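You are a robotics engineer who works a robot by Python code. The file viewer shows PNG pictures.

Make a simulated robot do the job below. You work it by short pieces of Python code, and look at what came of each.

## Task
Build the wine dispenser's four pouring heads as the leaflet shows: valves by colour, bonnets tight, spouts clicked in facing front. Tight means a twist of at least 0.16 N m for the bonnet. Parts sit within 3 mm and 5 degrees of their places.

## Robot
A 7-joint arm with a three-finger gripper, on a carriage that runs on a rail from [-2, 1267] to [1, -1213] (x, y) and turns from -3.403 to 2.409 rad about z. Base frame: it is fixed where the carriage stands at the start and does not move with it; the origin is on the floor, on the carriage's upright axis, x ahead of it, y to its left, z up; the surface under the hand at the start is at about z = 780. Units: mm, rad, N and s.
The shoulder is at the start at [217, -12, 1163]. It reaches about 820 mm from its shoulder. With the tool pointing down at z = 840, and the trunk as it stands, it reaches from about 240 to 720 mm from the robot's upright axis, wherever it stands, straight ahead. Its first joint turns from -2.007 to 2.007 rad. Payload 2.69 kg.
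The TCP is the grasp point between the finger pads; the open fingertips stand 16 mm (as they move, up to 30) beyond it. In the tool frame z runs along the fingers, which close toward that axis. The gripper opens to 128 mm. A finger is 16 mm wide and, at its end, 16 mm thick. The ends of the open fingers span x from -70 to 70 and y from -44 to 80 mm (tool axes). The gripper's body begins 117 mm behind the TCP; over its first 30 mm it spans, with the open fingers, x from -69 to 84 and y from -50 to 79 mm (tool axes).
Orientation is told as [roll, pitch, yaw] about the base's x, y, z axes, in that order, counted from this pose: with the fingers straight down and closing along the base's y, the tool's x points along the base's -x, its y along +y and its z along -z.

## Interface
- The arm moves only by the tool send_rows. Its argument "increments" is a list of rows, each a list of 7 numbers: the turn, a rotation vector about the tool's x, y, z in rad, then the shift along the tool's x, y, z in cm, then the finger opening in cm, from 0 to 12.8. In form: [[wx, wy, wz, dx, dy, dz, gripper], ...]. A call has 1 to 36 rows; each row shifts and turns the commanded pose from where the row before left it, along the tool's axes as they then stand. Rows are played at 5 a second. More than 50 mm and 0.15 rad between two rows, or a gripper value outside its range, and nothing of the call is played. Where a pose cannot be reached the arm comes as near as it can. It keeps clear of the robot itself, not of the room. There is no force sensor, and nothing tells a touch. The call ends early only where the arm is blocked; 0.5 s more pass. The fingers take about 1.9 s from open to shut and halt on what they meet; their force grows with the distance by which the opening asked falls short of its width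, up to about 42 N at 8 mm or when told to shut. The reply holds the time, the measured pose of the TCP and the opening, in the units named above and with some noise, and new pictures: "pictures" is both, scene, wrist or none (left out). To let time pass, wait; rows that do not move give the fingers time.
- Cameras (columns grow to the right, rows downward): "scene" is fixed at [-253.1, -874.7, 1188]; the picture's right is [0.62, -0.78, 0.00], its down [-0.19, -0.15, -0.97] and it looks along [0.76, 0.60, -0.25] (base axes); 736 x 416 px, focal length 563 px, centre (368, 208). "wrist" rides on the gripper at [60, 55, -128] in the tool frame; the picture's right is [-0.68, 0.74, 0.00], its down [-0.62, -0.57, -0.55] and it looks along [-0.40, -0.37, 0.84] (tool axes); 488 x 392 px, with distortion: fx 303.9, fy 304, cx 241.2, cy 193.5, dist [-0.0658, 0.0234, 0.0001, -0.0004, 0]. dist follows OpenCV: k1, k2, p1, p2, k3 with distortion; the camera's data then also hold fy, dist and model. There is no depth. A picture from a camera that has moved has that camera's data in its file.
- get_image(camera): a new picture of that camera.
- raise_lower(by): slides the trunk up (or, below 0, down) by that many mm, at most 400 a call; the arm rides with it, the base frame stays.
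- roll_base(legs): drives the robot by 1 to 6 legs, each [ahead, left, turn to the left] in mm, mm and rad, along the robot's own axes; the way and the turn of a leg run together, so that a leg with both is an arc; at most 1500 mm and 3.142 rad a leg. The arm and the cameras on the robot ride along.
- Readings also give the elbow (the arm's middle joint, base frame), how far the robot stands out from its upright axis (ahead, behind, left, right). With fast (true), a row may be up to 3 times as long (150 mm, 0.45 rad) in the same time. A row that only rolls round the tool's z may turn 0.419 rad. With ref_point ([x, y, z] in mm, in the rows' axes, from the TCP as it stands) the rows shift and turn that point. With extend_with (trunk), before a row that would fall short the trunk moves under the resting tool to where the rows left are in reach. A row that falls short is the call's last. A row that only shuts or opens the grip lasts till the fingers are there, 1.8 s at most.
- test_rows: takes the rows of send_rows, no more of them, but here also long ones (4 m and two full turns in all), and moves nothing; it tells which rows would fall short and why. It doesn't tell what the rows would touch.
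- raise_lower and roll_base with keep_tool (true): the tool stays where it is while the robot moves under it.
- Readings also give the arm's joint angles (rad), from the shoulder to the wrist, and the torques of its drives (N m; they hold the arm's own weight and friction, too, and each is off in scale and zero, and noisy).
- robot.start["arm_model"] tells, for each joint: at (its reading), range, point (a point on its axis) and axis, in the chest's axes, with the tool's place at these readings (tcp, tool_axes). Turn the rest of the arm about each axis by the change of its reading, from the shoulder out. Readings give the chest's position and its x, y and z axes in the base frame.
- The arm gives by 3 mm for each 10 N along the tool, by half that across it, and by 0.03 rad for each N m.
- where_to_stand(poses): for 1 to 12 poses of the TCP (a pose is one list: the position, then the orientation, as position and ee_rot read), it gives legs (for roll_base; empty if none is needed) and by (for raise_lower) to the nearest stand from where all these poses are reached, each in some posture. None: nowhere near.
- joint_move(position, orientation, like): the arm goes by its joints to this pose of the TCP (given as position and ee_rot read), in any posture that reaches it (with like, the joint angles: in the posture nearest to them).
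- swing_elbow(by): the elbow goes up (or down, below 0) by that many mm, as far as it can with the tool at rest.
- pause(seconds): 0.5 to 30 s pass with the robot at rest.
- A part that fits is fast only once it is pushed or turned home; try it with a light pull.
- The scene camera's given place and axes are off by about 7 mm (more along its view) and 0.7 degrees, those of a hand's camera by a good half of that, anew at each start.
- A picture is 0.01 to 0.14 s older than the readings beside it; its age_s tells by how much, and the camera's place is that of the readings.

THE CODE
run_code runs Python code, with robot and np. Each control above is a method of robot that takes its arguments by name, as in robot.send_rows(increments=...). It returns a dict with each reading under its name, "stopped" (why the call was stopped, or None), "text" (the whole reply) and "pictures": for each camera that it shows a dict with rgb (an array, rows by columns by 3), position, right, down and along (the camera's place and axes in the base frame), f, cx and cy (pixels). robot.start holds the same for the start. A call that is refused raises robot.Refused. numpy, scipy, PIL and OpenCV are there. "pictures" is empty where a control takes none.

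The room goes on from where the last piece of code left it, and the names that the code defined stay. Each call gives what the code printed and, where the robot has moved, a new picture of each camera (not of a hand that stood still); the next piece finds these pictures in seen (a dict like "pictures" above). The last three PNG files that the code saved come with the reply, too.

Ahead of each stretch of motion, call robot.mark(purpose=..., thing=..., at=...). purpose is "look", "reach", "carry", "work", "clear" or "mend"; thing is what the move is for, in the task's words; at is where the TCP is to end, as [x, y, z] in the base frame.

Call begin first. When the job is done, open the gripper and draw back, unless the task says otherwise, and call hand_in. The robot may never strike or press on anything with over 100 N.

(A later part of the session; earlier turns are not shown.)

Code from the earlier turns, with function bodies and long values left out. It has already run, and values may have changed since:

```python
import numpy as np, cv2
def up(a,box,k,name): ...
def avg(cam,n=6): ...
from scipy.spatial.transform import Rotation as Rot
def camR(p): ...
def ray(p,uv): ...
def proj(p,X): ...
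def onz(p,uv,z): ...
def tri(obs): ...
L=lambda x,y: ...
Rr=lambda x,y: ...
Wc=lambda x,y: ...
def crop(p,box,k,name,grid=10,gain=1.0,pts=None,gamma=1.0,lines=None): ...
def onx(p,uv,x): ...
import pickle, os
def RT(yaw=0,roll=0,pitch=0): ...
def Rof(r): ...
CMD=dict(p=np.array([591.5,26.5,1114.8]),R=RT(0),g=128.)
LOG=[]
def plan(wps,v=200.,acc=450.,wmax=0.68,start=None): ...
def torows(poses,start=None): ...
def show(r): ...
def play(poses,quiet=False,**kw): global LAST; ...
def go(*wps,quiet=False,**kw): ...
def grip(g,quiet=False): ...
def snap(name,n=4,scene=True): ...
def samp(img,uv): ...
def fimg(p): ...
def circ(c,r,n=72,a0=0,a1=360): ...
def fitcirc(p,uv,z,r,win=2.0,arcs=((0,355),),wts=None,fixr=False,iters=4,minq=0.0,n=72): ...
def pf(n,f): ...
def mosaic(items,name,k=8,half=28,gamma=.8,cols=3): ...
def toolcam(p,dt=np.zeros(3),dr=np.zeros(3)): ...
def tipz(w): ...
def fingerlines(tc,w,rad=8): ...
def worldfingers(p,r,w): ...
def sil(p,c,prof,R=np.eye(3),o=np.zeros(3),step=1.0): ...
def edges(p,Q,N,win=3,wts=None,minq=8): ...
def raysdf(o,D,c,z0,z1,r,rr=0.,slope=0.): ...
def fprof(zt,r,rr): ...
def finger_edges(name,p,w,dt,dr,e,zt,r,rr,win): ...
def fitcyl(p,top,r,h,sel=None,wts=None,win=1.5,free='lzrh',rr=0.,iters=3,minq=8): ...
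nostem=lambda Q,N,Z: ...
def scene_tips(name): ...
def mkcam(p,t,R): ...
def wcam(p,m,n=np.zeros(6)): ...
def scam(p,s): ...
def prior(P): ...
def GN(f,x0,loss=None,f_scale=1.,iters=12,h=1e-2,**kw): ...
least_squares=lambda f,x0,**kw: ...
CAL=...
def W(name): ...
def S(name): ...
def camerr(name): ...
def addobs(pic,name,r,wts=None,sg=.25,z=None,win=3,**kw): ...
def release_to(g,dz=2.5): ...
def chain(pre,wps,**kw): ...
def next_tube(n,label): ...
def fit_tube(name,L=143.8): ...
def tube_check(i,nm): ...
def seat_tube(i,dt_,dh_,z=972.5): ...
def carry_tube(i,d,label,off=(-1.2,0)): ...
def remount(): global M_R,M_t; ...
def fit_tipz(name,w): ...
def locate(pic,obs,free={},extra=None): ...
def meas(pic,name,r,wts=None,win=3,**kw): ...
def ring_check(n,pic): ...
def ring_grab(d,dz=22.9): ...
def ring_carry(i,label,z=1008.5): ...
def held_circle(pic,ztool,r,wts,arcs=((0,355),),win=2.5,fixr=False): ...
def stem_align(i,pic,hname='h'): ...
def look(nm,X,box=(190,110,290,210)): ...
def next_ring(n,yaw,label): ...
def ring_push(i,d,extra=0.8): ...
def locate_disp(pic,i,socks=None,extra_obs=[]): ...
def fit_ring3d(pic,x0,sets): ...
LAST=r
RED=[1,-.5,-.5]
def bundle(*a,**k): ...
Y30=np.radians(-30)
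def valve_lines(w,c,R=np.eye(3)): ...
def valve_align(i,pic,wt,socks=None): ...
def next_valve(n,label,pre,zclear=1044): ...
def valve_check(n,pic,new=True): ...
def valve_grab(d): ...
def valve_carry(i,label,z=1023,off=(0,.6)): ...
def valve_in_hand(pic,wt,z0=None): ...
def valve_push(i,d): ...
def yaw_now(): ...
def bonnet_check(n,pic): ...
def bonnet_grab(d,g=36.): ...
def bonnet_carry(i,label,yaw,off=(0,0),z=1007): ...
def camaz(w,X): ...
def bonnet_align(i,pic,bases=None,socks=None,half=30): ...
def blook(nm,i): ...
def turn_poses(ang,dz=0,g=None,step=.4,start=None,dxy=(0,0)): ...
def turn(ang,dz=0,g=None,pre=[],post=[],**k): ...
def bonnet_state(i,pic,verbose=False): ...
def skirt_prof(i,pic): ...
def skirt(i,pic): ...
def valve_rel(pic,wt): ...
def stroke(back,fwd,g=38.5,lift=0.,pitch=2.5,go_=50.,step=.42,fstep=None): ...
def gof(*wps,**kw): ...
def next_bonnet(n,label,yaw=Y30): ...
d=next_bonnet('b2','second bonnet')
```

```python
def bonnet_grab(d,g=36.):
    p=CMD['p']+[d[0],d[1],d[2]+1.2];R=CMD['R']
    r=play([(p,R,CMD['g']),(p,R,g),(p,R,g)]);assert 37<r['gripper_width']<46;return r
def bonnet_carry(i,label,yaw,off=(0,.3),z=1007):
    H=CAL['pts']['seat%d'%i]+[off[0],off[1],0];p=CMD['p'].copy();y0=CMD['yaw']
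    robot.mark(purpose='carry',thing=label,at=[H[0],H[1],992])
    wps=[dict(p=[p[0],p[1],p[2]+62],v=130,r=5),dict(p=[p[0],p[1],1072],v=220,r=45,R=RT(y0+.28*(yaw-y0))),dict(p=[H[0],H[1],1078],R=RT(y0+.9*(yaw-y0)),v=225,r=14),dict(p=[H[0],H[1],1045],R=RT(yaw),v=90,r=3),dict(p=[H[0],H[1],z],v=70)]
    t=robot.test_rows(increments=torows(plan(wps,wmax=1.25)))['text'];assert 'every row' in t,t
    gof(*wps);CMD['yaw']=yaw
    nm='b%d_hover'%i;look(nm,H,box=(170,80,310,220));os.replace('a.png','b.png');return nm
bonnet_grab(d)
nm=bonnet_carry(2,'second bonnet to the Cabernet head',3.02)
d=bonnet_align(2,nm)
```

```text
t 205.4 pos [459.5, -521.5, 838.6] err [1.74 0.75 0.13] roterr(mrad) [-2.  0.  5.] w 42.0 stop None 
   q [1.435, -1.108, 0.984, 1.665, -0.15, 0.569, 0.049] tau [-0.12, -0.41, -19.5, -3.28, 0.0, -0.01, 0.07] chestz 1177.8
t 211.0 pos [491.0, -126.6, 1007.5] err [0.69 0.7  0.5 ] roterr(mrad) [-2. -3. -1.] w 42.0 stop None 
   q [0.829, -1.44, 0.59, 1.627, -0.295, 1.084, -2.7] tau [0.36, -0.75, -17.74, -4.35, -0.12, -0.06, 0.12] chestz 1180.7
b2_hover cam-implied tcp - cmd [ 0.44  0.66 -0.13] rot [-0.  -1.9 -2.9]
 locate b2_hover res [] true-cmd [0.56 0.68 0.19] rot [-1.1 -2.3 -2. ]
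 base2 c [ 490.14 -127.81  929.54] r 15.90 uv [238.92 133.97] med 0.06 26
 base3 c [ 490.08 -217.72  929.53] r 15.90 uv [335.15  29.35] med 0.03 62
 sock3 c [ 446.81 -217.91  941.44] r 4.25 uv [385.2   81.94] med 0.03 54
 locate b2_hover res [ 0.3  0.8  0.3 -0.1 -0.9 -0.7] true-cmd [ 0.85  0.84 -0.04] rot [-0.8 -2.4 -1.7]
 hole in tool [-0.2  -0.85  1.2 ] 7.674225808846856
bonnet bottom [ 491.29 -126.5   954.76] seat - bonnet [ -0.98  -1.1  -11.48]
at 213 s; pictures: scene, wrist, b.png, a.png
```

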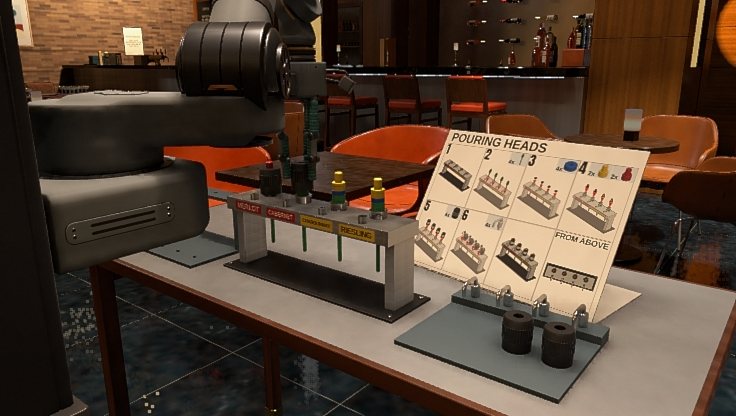

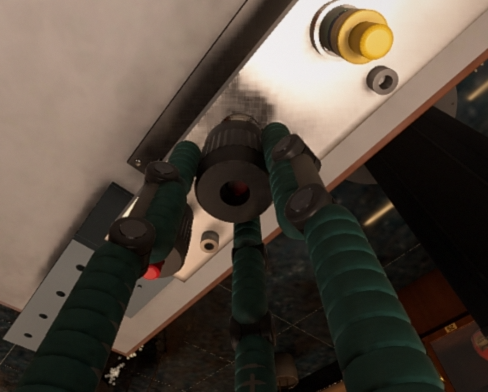

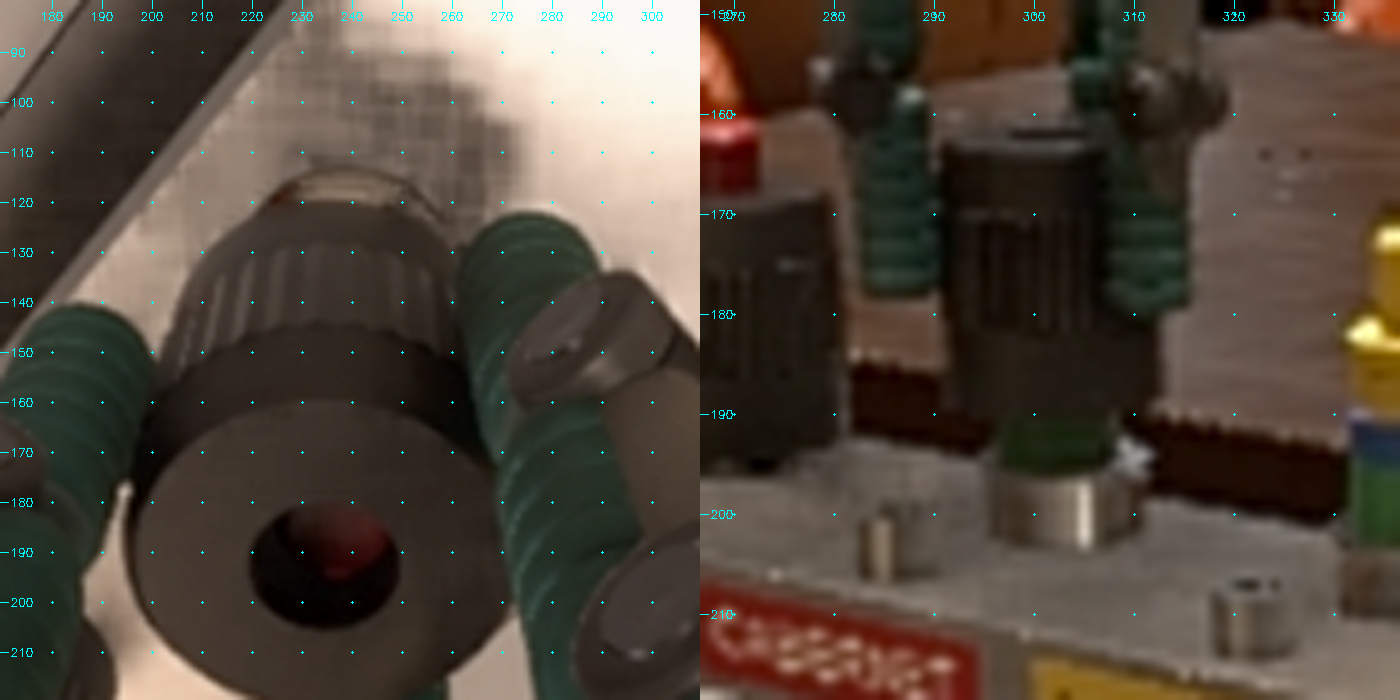

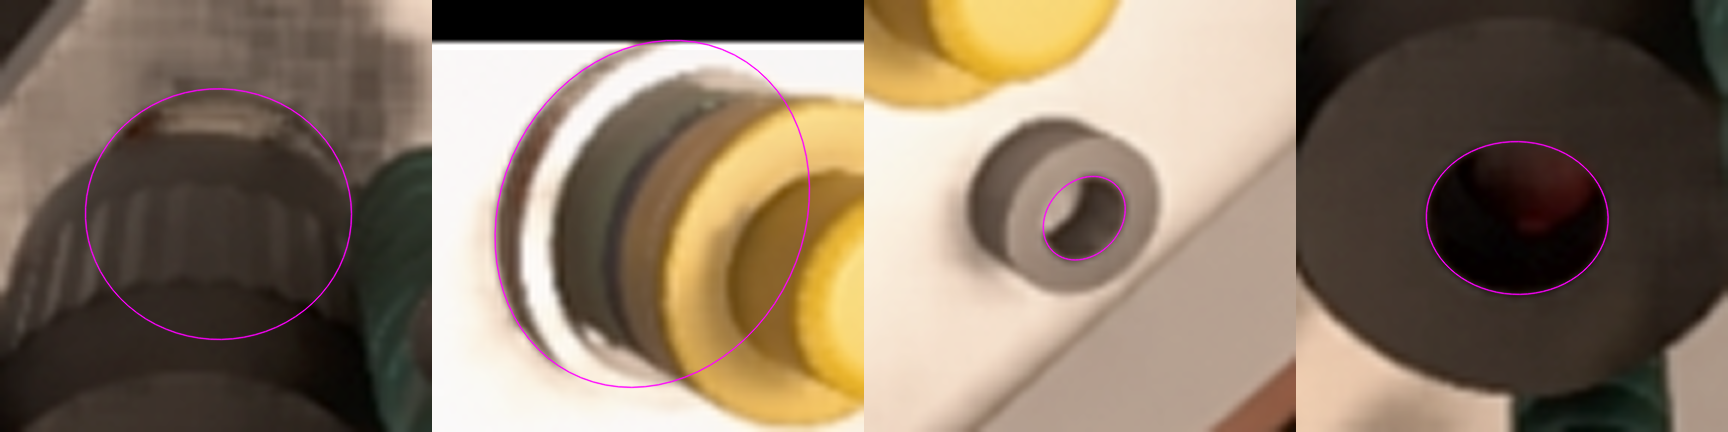

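```python
def bonnet_down(i,dxy,dz):
    p=CMD['p']+[dxy[0],dxy[1],0]
    go(dict(p=p+[0,0,-2.5],v=14,r=1),dict(p=p+[0,0,dz],v=24))
    blook('b%d_on'%i,i);bonnet_state(i,'b%d_on'%i)
bonnet_down(2,(-1.1,-1.2),-18.2)
```

```text
t 213.9 pos [491.0, -127.5, 992.0] err [1.79 1.   3.2 ] roterr(mrad) [ 6. -5.  0.] w 42.5 stop None 
   q [0.848, -1.456, 0.616, 1.648, -0.271, 1.019, -2.686] tau [-0.7, -0.62, -11.91, -2.2, 0.29, 1.0, 0.1] chestz 1180.9
b2_on cam-implied tcp - cmd [2.17 0.53 3.74] rot [ 4.5 -5.  -0.2]
b2_on ['sock1', 'sock3', 'base3'] tcp [ 490.33 -128.22  992.22] top in tool [ 0.26 -0.27  0.22] top z 992.00
at 214 s; pictures: scene, wrist, a.png
```

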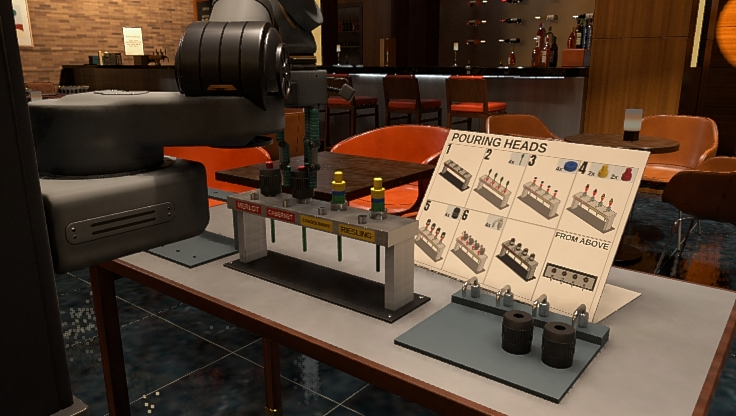

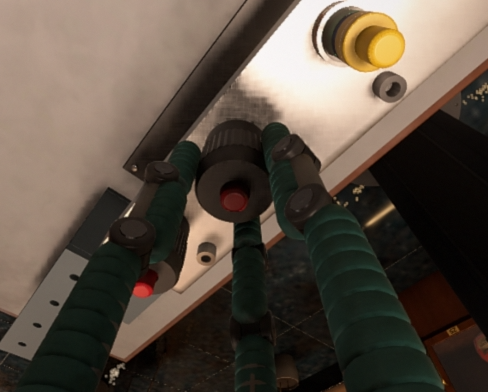

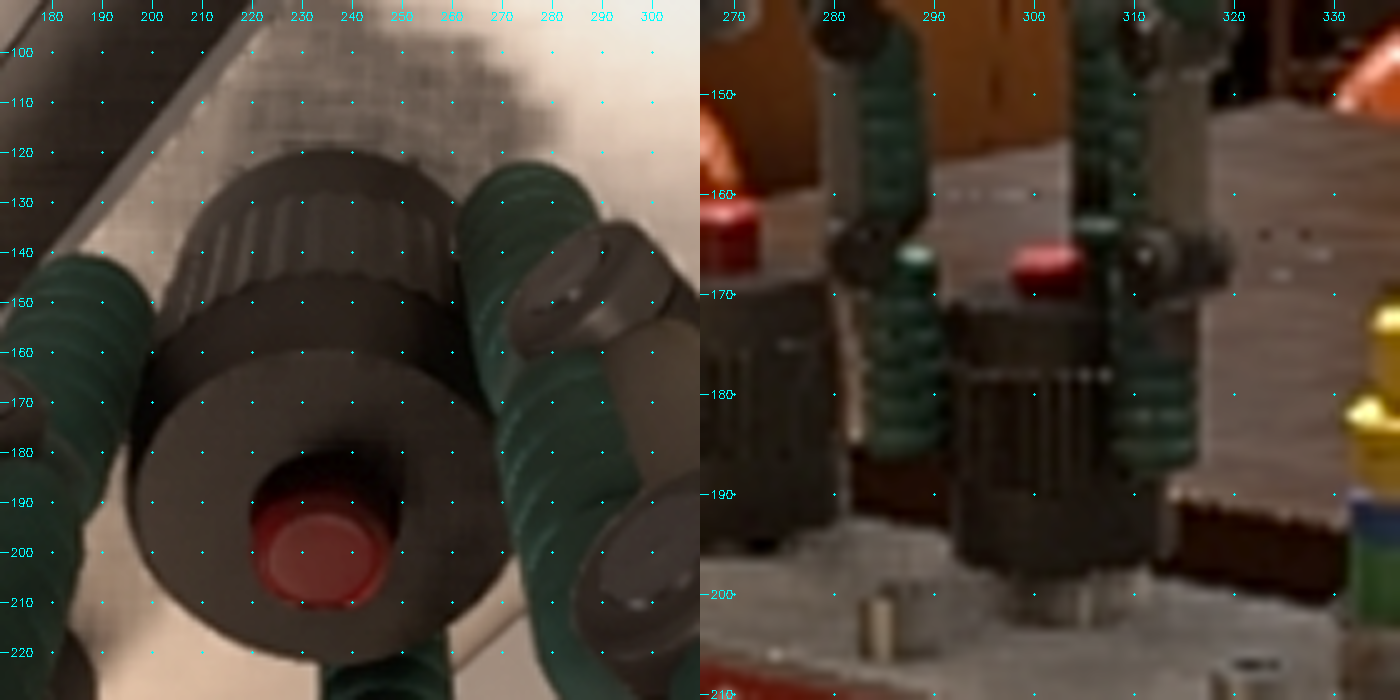

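```python
robot.mark(purpose='work',thing='screw the second bonnet tight',at=[490.3,-127.6,985])
turn(5.5,-.5,dxy=(.6,.3),step=.42)
blook('b2_t1',2);bonnet_state(2,'b2_t1');print(skirt(2,'b2_on'),skirt(2,'b2_t1'))
for n in('b2_on','b2_t1'): valve_rel(n,RED)
```

```text
t 217.4 pos [490.2, -126.9, 990.2] err [0.39 1.3  1.9 ] roterr(mrad) [-3. -1.  3.] w 42.7 stop None 
   q [1.197, -1.801, 0.813, 1.272, -0.347, 1.243, 2.738] tau [0.2, -0.55, -16.58, -3.52, -0.13, 0.58, 0.1] chestz 1182.4
b2_t1 cam-implied tcp - cmd [-0.49 -0.22  2.84] rot [-3.3 -2.   3.4]
b2_t1 ['sock1', 'base3'] tcp [ 490.24 -127.81  990.2 ] top in tool [-0.08  0.09  0.63] top z 989.57
939.54 937.33
b2_on valve top uv [233.76 200.83] world [ 489.55 -126.25  996.  ]
b2_t1 valve top uv [233.43 201.35] world [ 489.39 -126.89  996.  ]
at 217 s; pictures: scene, wrist, a.png
```

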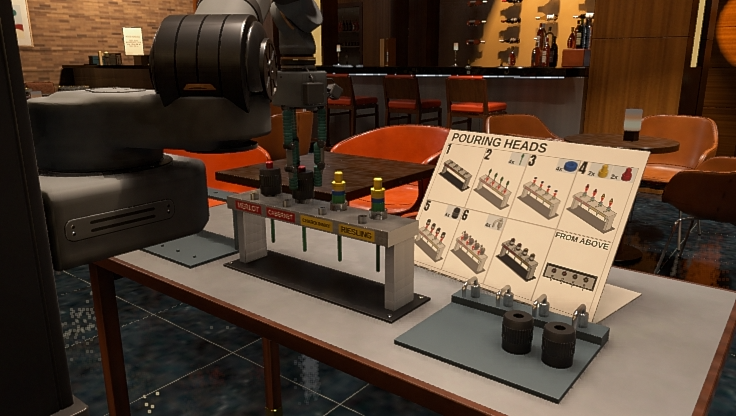

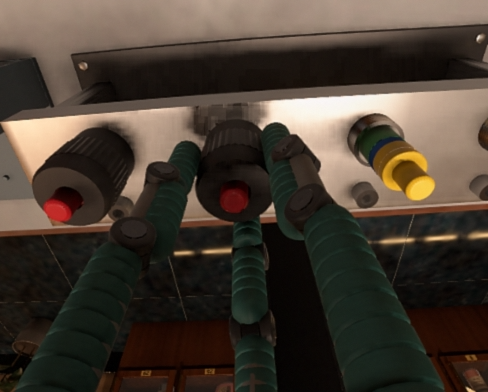

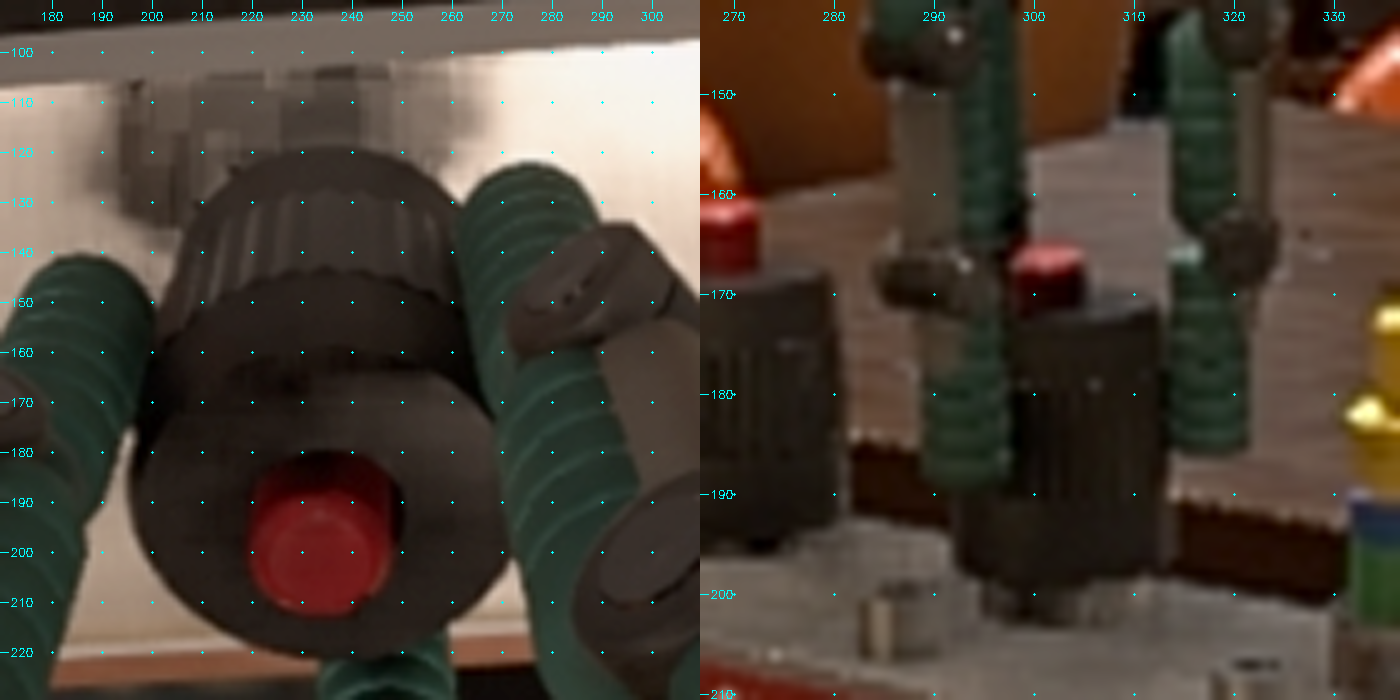

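```python
def run_down(i,lift,a=4.85,last=4.85):
    r=stroke(a,a,g=38.,pitch=2.1,lift=lift);assert r['joint torques'][6]<.3
    r=stroke(a,a,g=38.,pitch=2.1);assert r['joint torques'][6]<.3
    r=stroke(last,last,g=36.,pitch=1.7)
    nm='b%d_t4'%i;blook(nm,i);bonnet_state(i,nm)
run_down(2,1.8)
```

```text
t 223.7 pos [489.7, -126.2, 989.9] err [-0.11  2.    1.42] roterr(mrad) [-0. -3. -1.] w 41.7 stop None 
   q [1.215, -1.813, 0.822, 1.274, -0.337, 1.227, 2.74] tau [1.27, 0.08, -20.76, -4.51, -0.78, 0.44, 0.11] chestz 1185.2
   twist lag -0.0010
t 230.6 pos [489.6, -127.5, 987.6] err [-0.21  0.7   0.74] roterr(mrad) [-1. -3. -1.] w 41.4 stop None 
   q [1.216, -1.819, 0.831, 1.271, -0.339, 1.22, 2.747] tau [0.72, -0.58, -20.23, -3.87, -0.11, 0.54, 0.05] chestz 1188.4
   twist lag -0.0010
t 237.9 pos [490.2, -127.4, 987.0] err [0.39 0.8  1.45] roterr(mrad) [ 3. -0.  9.] w 41.4 stop None 
   q [1.204, -1.805, 0.824, 1.288, -0.33, 1.206, 2.738] tau [0.29, 0.05, -19.32, -4.03, 0.27, 0.95, 0.34] chestz 1188.2
   twist lag 0.0090
b2_t4 cam-implied tcp - cmd [-0.05  0.66  1.13] rot [ 3.9 -1.   7.6]
b2_t4 ['sock1', 'base3'] tcp [ 490.24 -127.74  986.67] top in tool [ 0.08 -0.08  1.36] top z 985.31
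at 238 s; pictures: scene, wrist, a.png
```

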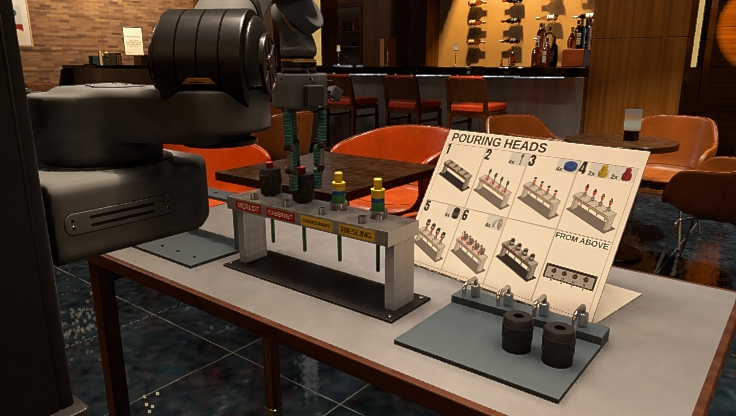

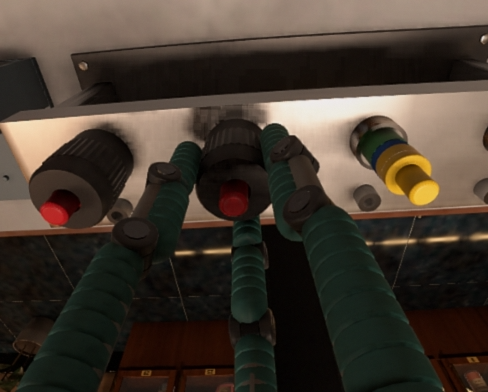

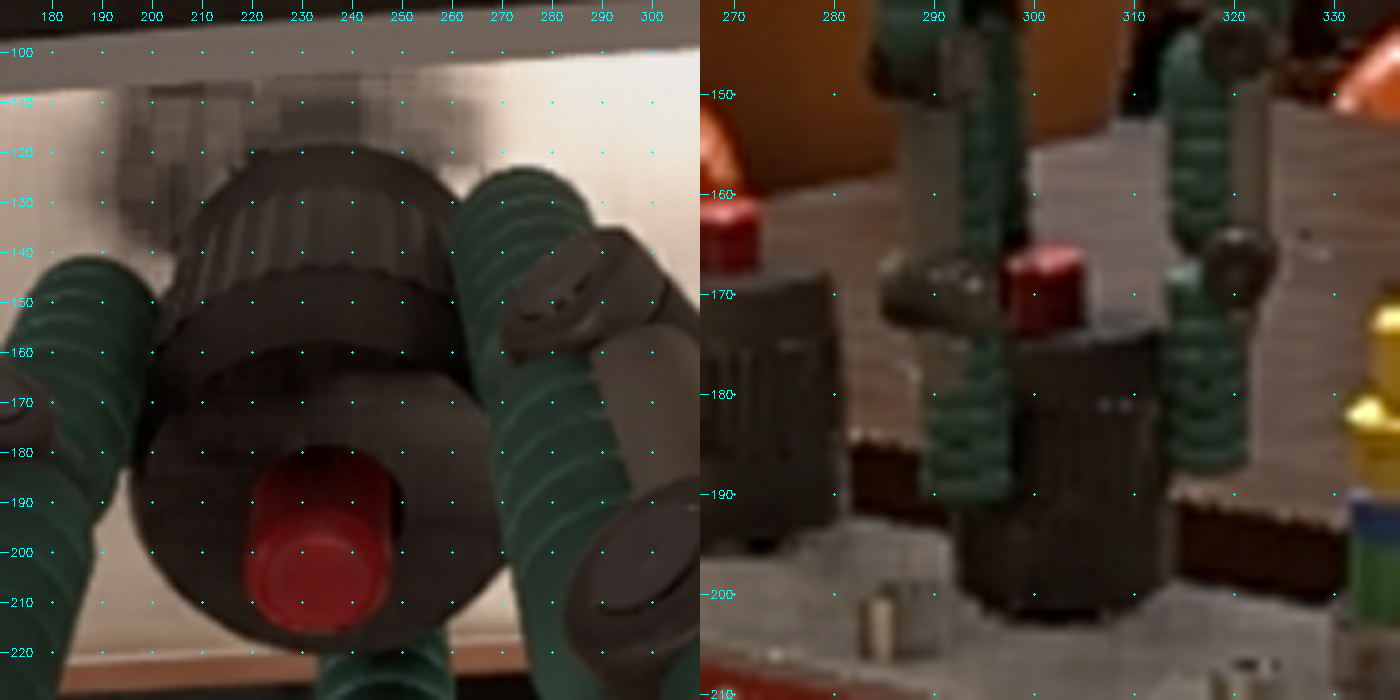

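```python
r=turn(.2,0,g=33.,pre=[(CMD['p'],CMD['R'],33.)],step=.08)
print('lag',-Rot.from_matrix(CMD['R']@Rof(r).T).as_rotvec()[2])
```

```text
t 239.6 pos [490.1, -127.3, 987.0] err [0.29 0.9  1.45] roterr(mrad) [-2. -5. 55.] w 41.5 stop None 
   q [1.213, -1.817, 0.827, 1.283, -0.337, 1.206, 2.897] tau [1.03, 1.21, -19.05, -3.99, 1.43, 1.87, 1.54] chestz 1188.2
lag 0.054991853318862347
at 240 s; pictures: scene, wrist
```

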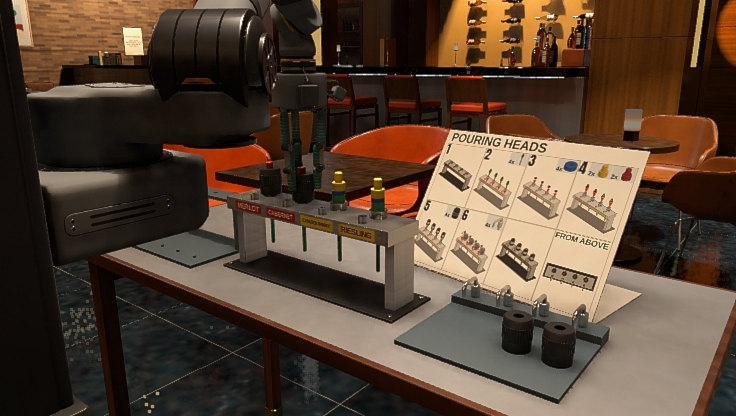

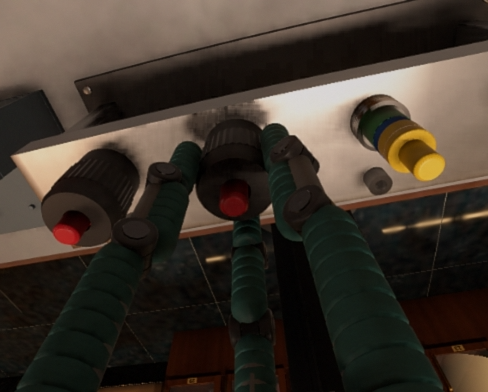

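```python
d=next_bonnet('b3','third bonnet');os.replace('a.png','c.png')
assert np.abs(d[:2]).max()<4
bonnet_grab(d)
nm=bonnet_carry(3,'third bonnet to the Chardonnay head',2.85,off=(-.4,-.3))
d=bonnet_align(3,nm)
```

```text
t 244.7 pos [459.4, -582.6, 840.0] err [-0.05 -0.23  0.  ] roterr(mrad) [ 0.  0. -0.] w 52.5 stop None 
   q [1.592, -1.155, 1.107, 1.365, -0.201, 0.778, -0.119] tau [0.25, -0.91, -21.38, -3.73, 0.1, -0.07, 0.1] chestz 1183.7
 locate b3_at res [] true-cmd [-0.61 -0.95 -0.12] rot [ 0.2  0.8 -0.1]
 b3 c [ 458.98 -582.83  838.05] r 7.68 uv [235.91 190.6 ] med 0.03 71
 locate b3_at res [ 0.1 -0. ] true-cmd [-0.42 -0.78 -0.16] rot [ 0.2  0.8 -0.1]
bonnet top - tcp [ 0.13  0.56 -1.74] [ 459.16 -582.59  838.1 ]
t 246.0 pos [458.6, -582.6, 839.6] err [-0.98 -0.79  0.14] roterr(mrad) [ 1. -3. -0.] w 41.5 stop None 
   q [1.593, -1.157, 1.107, 1.365, -0.201, 0.777, -0.117] tau [-0.11, -0.4, -21.03, -4.02, -0.01, -0.01, 0.05] chestz 1183.6
t 250.6 pos [489.7, -218.0, 1008.0] err [-0.33 -0.13  1.  ] roterr(mrad) [ 0. -2.  1.] w 41.5 stop None 
   q [1.14, -1.56, 0.604, 1.625, -0.286, 1.065, -2.719] tau [-0.54, -0.28, -17.71, -4.73, 0.0, 0.01, 0.08] chestz 1185.5
b3_hover cam-implied tcp - cmd [-0.39 -0.35  0.52] rot [-0.1 -2.4  2.6]
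 locate b3_hover res [] true-cmd [-0.36 -0.24  0.76] rot [ 0.1 -2.3  1.9]
 base3 c [ 490.83 -217.67  929.53] r 15.90 uv [235.48 133.81] med 0.06 30
 base4 c [ 490.71 -307.4   929.54] r 15.90 uv [312.79  13.16] med 0.07 39
 sock4 c [ 447.73 -307.8   941.42] r 4.25 uv [373.53  56.55] med 0.03 54
 locate b3_hover res [ 0.6  0.6  0.4 -0.9 -0.7  0.4] true-cmd [-0.53 -0.21  0.77] rot [ 0.1 -2.3  1.9]
 hole in tool [0.3 0.4 1.2] 7.622601480486327
bonnet bottom [ 489.62 -218.07  955.57] seat - bonnet [  0.82   0.5  -12.28]
at 251 s; pictures: scene, wrist, c.png, b.png, a.png
```

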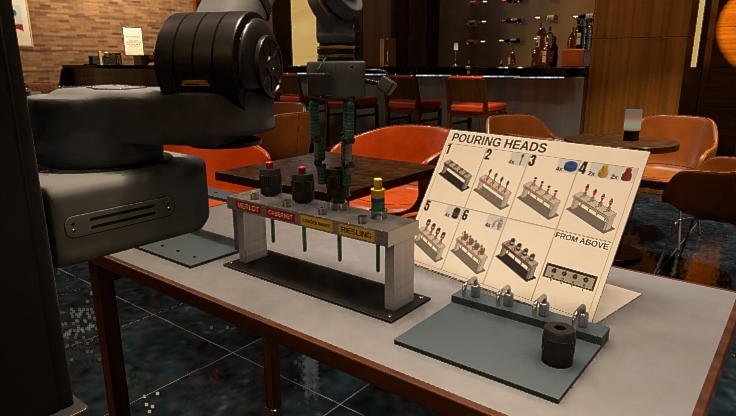

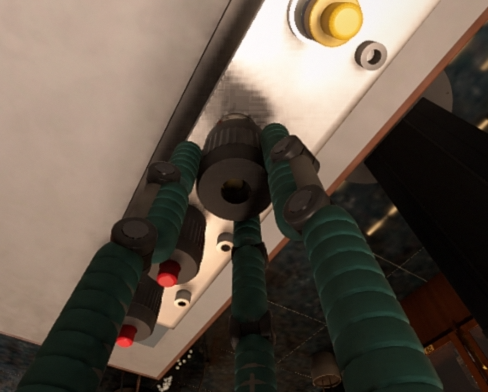

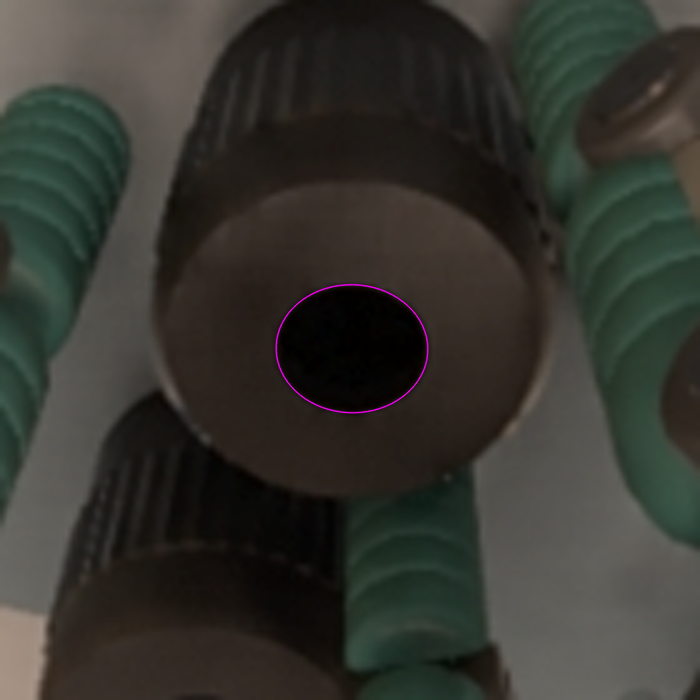

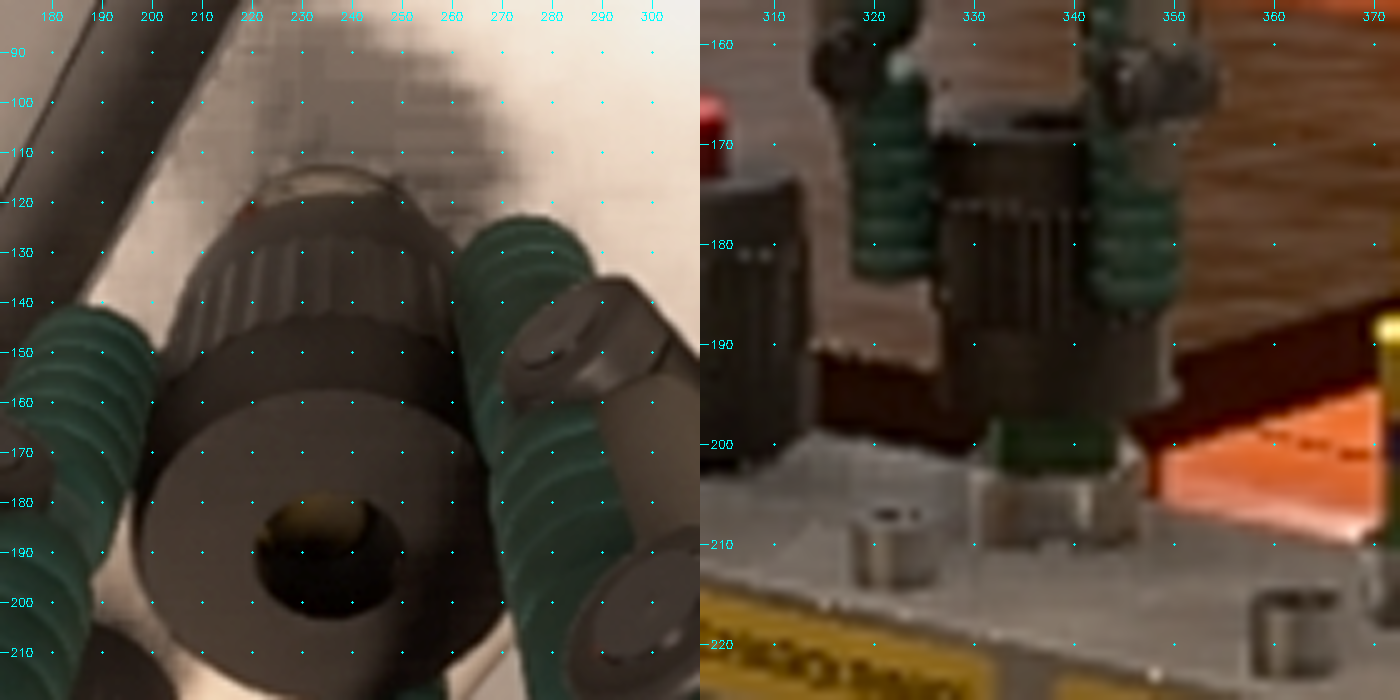

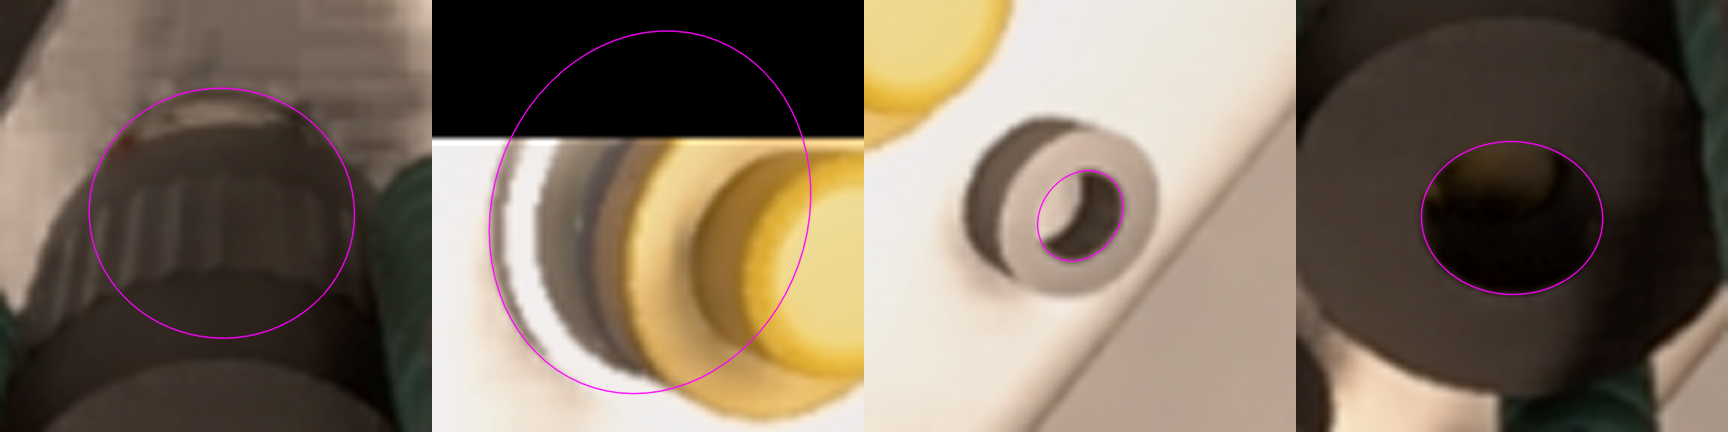

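```python
bonnet_down(3,(.8,.5),-17.)
lag=LAST['position'][2]-CMD['p'][2];z0=skirt(3,'b3_on');print('lag',lag,'skirt',z0)
assert z0<941.3
robot.mark(purpose='work',thing='screw the third bonnet tight',at=[490.4,-217.6,986])
turn(5.5,-.8,step=.42)
blook('b3_t1',3);bonnet_state(3,'b3_t1');print(skirt(3,'b3_t1'))
```

```text
t 251.7 pos [491.7, -218.3, 997.2] err [ 0.87 -0.93  7.2 ] roterr(mrad) [ 2. -5. -1.] w 41.5 stop None 
   q [1.143, -1.56, 0.634, 1.628, -0.274, 1.025, -2.709] tau [-1.44, -1.55, -10.43, -2.4, 0.6, -0.03, 0.14] chestz 1186.3
b3_on cam-implied tcp - cmd [-0.05 -1.35  6.84] rot [ 1.7 -4.9  0.9]
b3_on ['sock2', 'sock4'] tcp [ 491.25 -218.35  996.4 ] top in tool [-0.12  0.12  1.66] top z 994.74
lag 7.2000000000000455 skirt 942.48
Traceback (most recent call last):
  File "code90", line 4, in <module>
    assert z0<941.3
           ^^^^^^^^
AssertionError
at 252 s; pictures: scene, wrist, a.png
```

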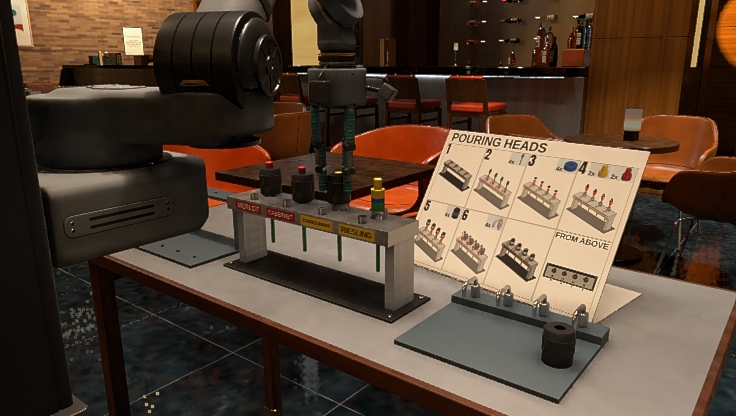

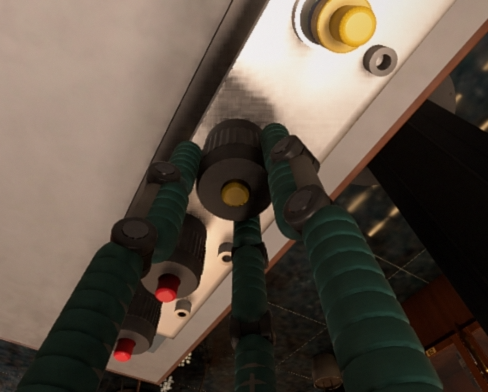

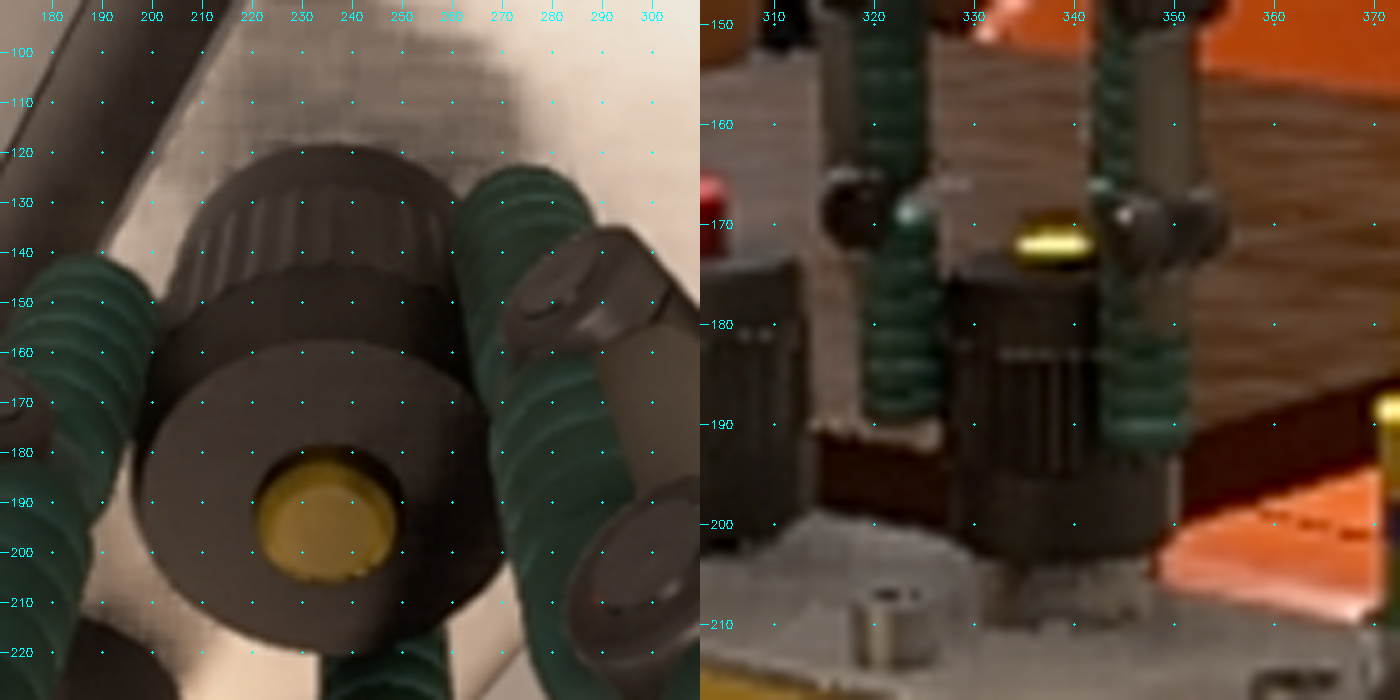

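```python
robot.mark(purpose='mend',thing='third bonnet, resting on the rim of its seat',at=[490.4,-217.6,993])
p=CMD['p'].copy();R=CMD['R'];Rz=lambda a:R@Rot.from_rotvec([0,0,a]).as_matrix()
play([(p+[-.3,.3,3.],R,36.),(p+[-.7,.7,4.5],Rz(.08),36.),(p+[-.8,.8,3.5],Rz(.2),36.),(p+[-.8,.8,2],Rz(.32),36.),(p+[-.8,.8,.8],Rz(.4),36.)]);CMD['yaw']-=.4
blook('b3_on2',3);bonnet_state(3,'b3_on2');print(skirt(3,'b3_on2'))
```

```text
t 253.1 pos [489.4, -218.0, 992.6] err [-0.63 -1.43  1.8 ] roterr(mrad) [ 0. -1.  1.] w 41.5 stop None 
   q [1.155, -1.576, 0.635, 1.62, -0.279, 1.035, -2.306] tau [0.05, -0.74, -16.8, -3.99, -0.06, -0.09, 0.12] chestz 1183.4
b3_on2 cam-implied tcp - cmd [0.59 0.15 1.88] rot [-0.2 -3.4 -0.9]
b3_on2 [] tcp [ 490.01 -217.21  992.64] top in tool [-0.01  0.01  1.77] top z 990.87
939.46
at 253 s; pictures: scene, wrist, a.png
```

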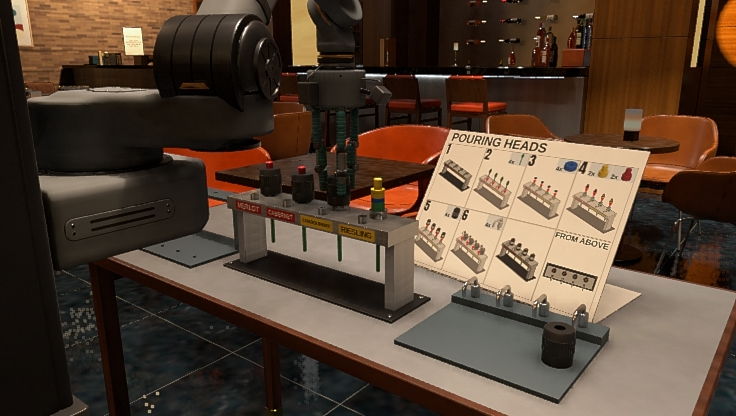

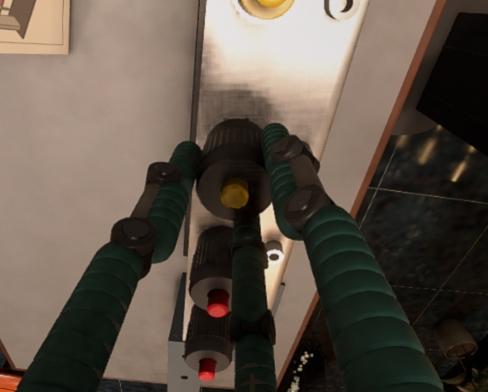

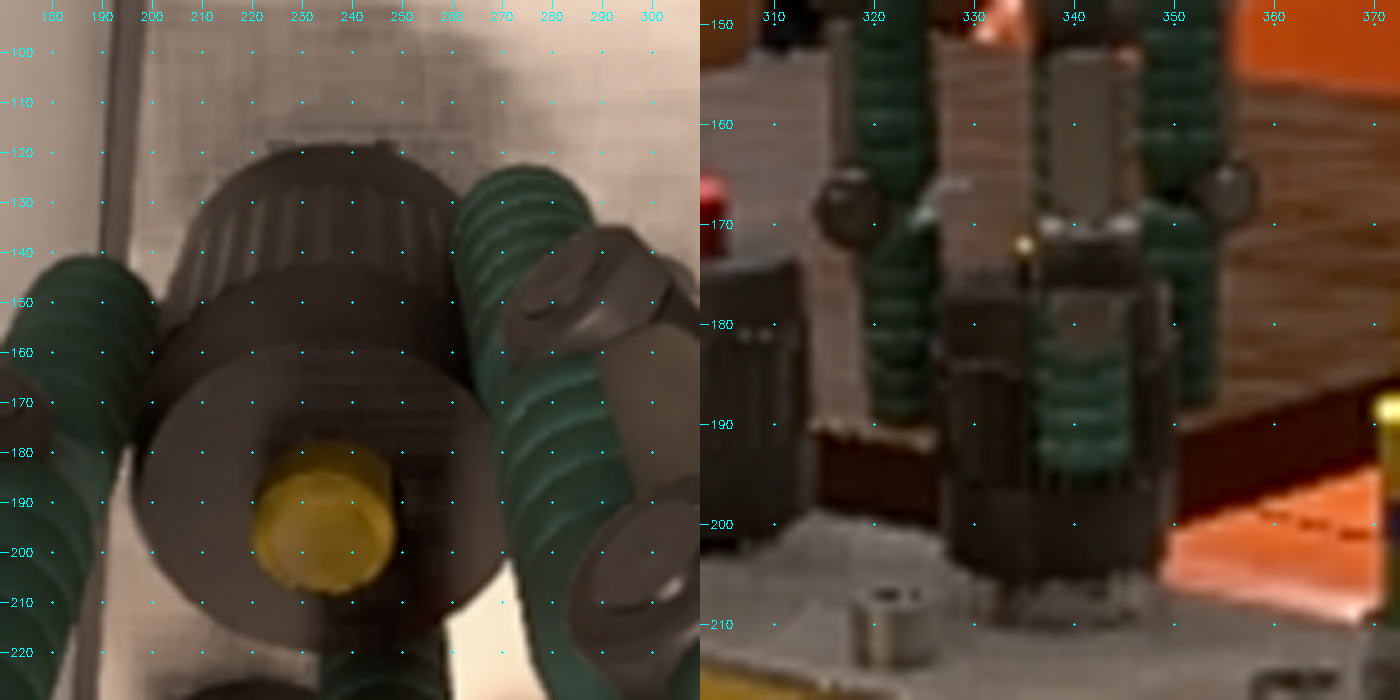

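```python
robot.mark(purpose='work',thing='screw the third bonnet tight',at=[490.4,-217.6,986])
turn(5.15,-1.6,step=.42)
blook('b3_t1',3);bonnet_state(3,'b3_t1');z1=skirt(3,'b3_t1');print(z1)
assert z1<938.6
run_down(3,1.2,a=5.0,last=5.0)
```

```text
t 256.2 pos [490.7, -217.8, 991.5] err [ 0.67 -1.23  2.3 ] roterr(mrad) [ 3. -3. -3.] w 41.5 stop None 
   q [1.578, -1.967, 0.869, 1.173, -0.361, 1.292, 2.731] tau [-0.48, -1.88, -18.64, -4.19, 0.79, 0.4, 0.08] chestz 1187.8
b3_t1 cam-implied tcp - cmd [-0.11  0.37  1.76] rot [ 1.1 -3.7 -4.6]
b3_t1 ['base4'] tcp [ 491.38 -217.63  991.02] top in tool [-0.01  0.01  1.65] top z 989.37
938.31
t 262.5 pos [490.5, -219.0, 990.1] err [ 0.47 -2.43  1.37] roterr(mrad) [-1.  3.  0.] w 41.5 stop None 
   q [1.571, -1.962, 0.869, 1.169, -0.365, 1.302, 2.726] tau [-1.02, -0.54, -20.6, -4.8, 0.54, 0.31, 0.09] chestz 1186.2
   twist lag 0.0000
t 269.8 pos [490.2, -217.6, 987.9] err [ 0.17 -1.03  0.84] roterr(mrad) [ 2. -0. -3.] w 42.0 stop None 
   q [1.588, -1.976, 0.881, 1.166, -0.356, 1.286, 2.728] tau [-0.25, -1.66, -24.78, -5.68, 0.53, 0.05, 0.05] chestz 1188.5
   twist lag -0.0030
t 277.4 pos [488.9, -216.8, 988.8] err [-1.13 -0.23  3.1 ] roterr(mrad) [-5. -3.  5.] w 41.2 stop None 
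   q [1.588, -1.981, 0.881, 1.161, -0.367, 1.293, 2.728] tau [-0.55, -1.9, -21.64, -4.72, 1.44, 0.32, 0.44] chestz 1188.5
   twist lag 0.0050
b3_t4 cam-implied tcp - cmd [0.09 0.42 2.53] rot [-2.9 -5.5  4.9]
b3_t4 ['sock1', 'base4'] tcp [ 490.29 -217.33  988.6 ] top in tool [-0.09  0.09  2.88] top z 985.72
at 277 s; pictures: scene, wrist, a.png
```

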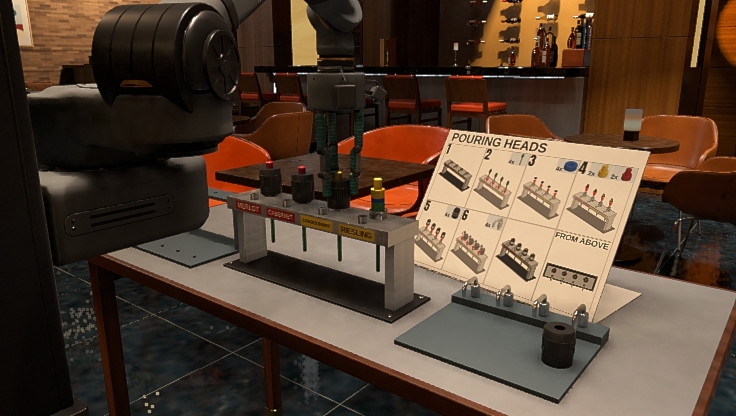

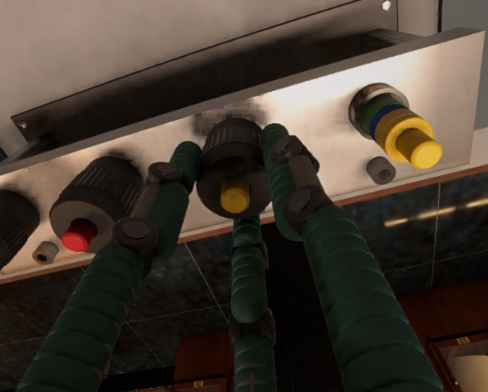

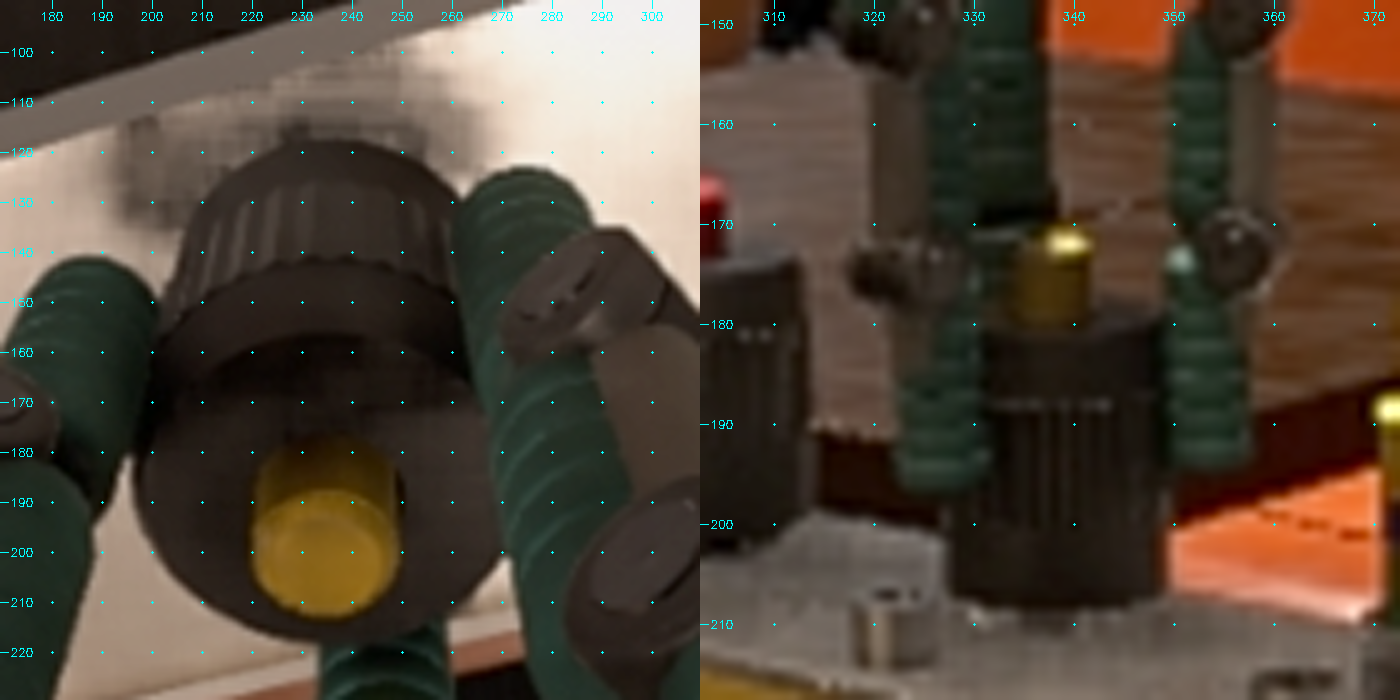

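```python
d=next_bonnet('b4','fourth bonnet');os.replace('a.png','c.png')
assert np.abs(d[:2]).max()<4
bonnet_grab(d)
nm=bonnet_carry(4,'fourth bonnet to the Riesling head',2.6,off=(0,0),z=1004)
d=bonnet_align(4,nm,socks=(2,3))
```

```text
t 283.3 pos [459.4, -643.3, 841.2] err [ 0.33 -1.31  1.2 ] roterr(mrad) [ 0. -1. -2.] w 52.2 stop None 
   q [1.639, -1.094, 1.22, 1.077, -0.264, 0.986, -0.281] tau [0.47, -0.84, -22.66, -4.12, 0.11, -0.1, 0.1] chestz 1185.2
 locate b4_at res [] true-cmd [-0.59 -0.86  1.07] rot [ 0.5 -0.  -3.5]
 b4 c [ 458.74 -643.14  838.15] r 7.72 uv [235.72 190.75] med 0.03 71
 locate b4_at res [ 0.1 -0.2] true-cmd [-0.4  -0.54  0.92] rot [ 0.5 -0.  -3.5]
bonnet top - tcp [ 0.2  -0.05 -2.57] [ 458.87 -642.57  838.35]
t 284.5 pos [459.8, -642.0, 839.7] err [0.53 0.04 1.07] roterr(mrad) [ 1. -2. -2.] w 42.8 stop None 
   q [1.634, -1.091, 1.225, 1.072, -0.264, 0.986, -0.281] tau [-0.26, -0.4, -22.35, -4.54, 0.01, 0.03, 0.06] chestz 1185.2
t 289.2 pos [489.0, -306.4, 1006.8] err [-1.56  1.15  2.8 ] roterr(mrad) [ 4.  2. -6.] w 42.8 stop None 
   q [1.34, -1.548, 0.614, 1.583, -0.297, 1.107, -2.691] tau [-0.58, -0.05, -17.31, -4.8, -0.03, 0.09, 0.03] chestz 1182.0
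b4_hover cam-implied tcp - cmd [-2.55  1.05  3.26] rot [ 2.5  2.  -4.1]
 locate b4_hover res [] true-cmd [-2.05  1.1   3.03] rot [ 3.1  2.2 -5. ]
 base4 c [ 489.88 -307.81  929.54] r 15.90 uv [235.49 131.78] med 0.07 30
 sock2 c [ 446.6  -127.97  941.39] r 3.79 uv [227.66 307.88] med 0.13 71
 sock3 c [ 448.28 -219.52  941.44] r 3.61 uv [253.66 243.92] med 0.16 53
 locate b4_hover res [-0.6  0.1] true-cmd [-1.53  1.28  3.06] rot [ 3.1  2.  -5. ]
 hole in tool [0.23 0.35 1.2 ] 7.672030623268055
bonnet bottom [ 488.92 -306.1   954.87] seat - bonnet [  1.64  -1.45 -11.59]
at 289 s; pictures: scene, wrist, c.png, b.png, a.png
```

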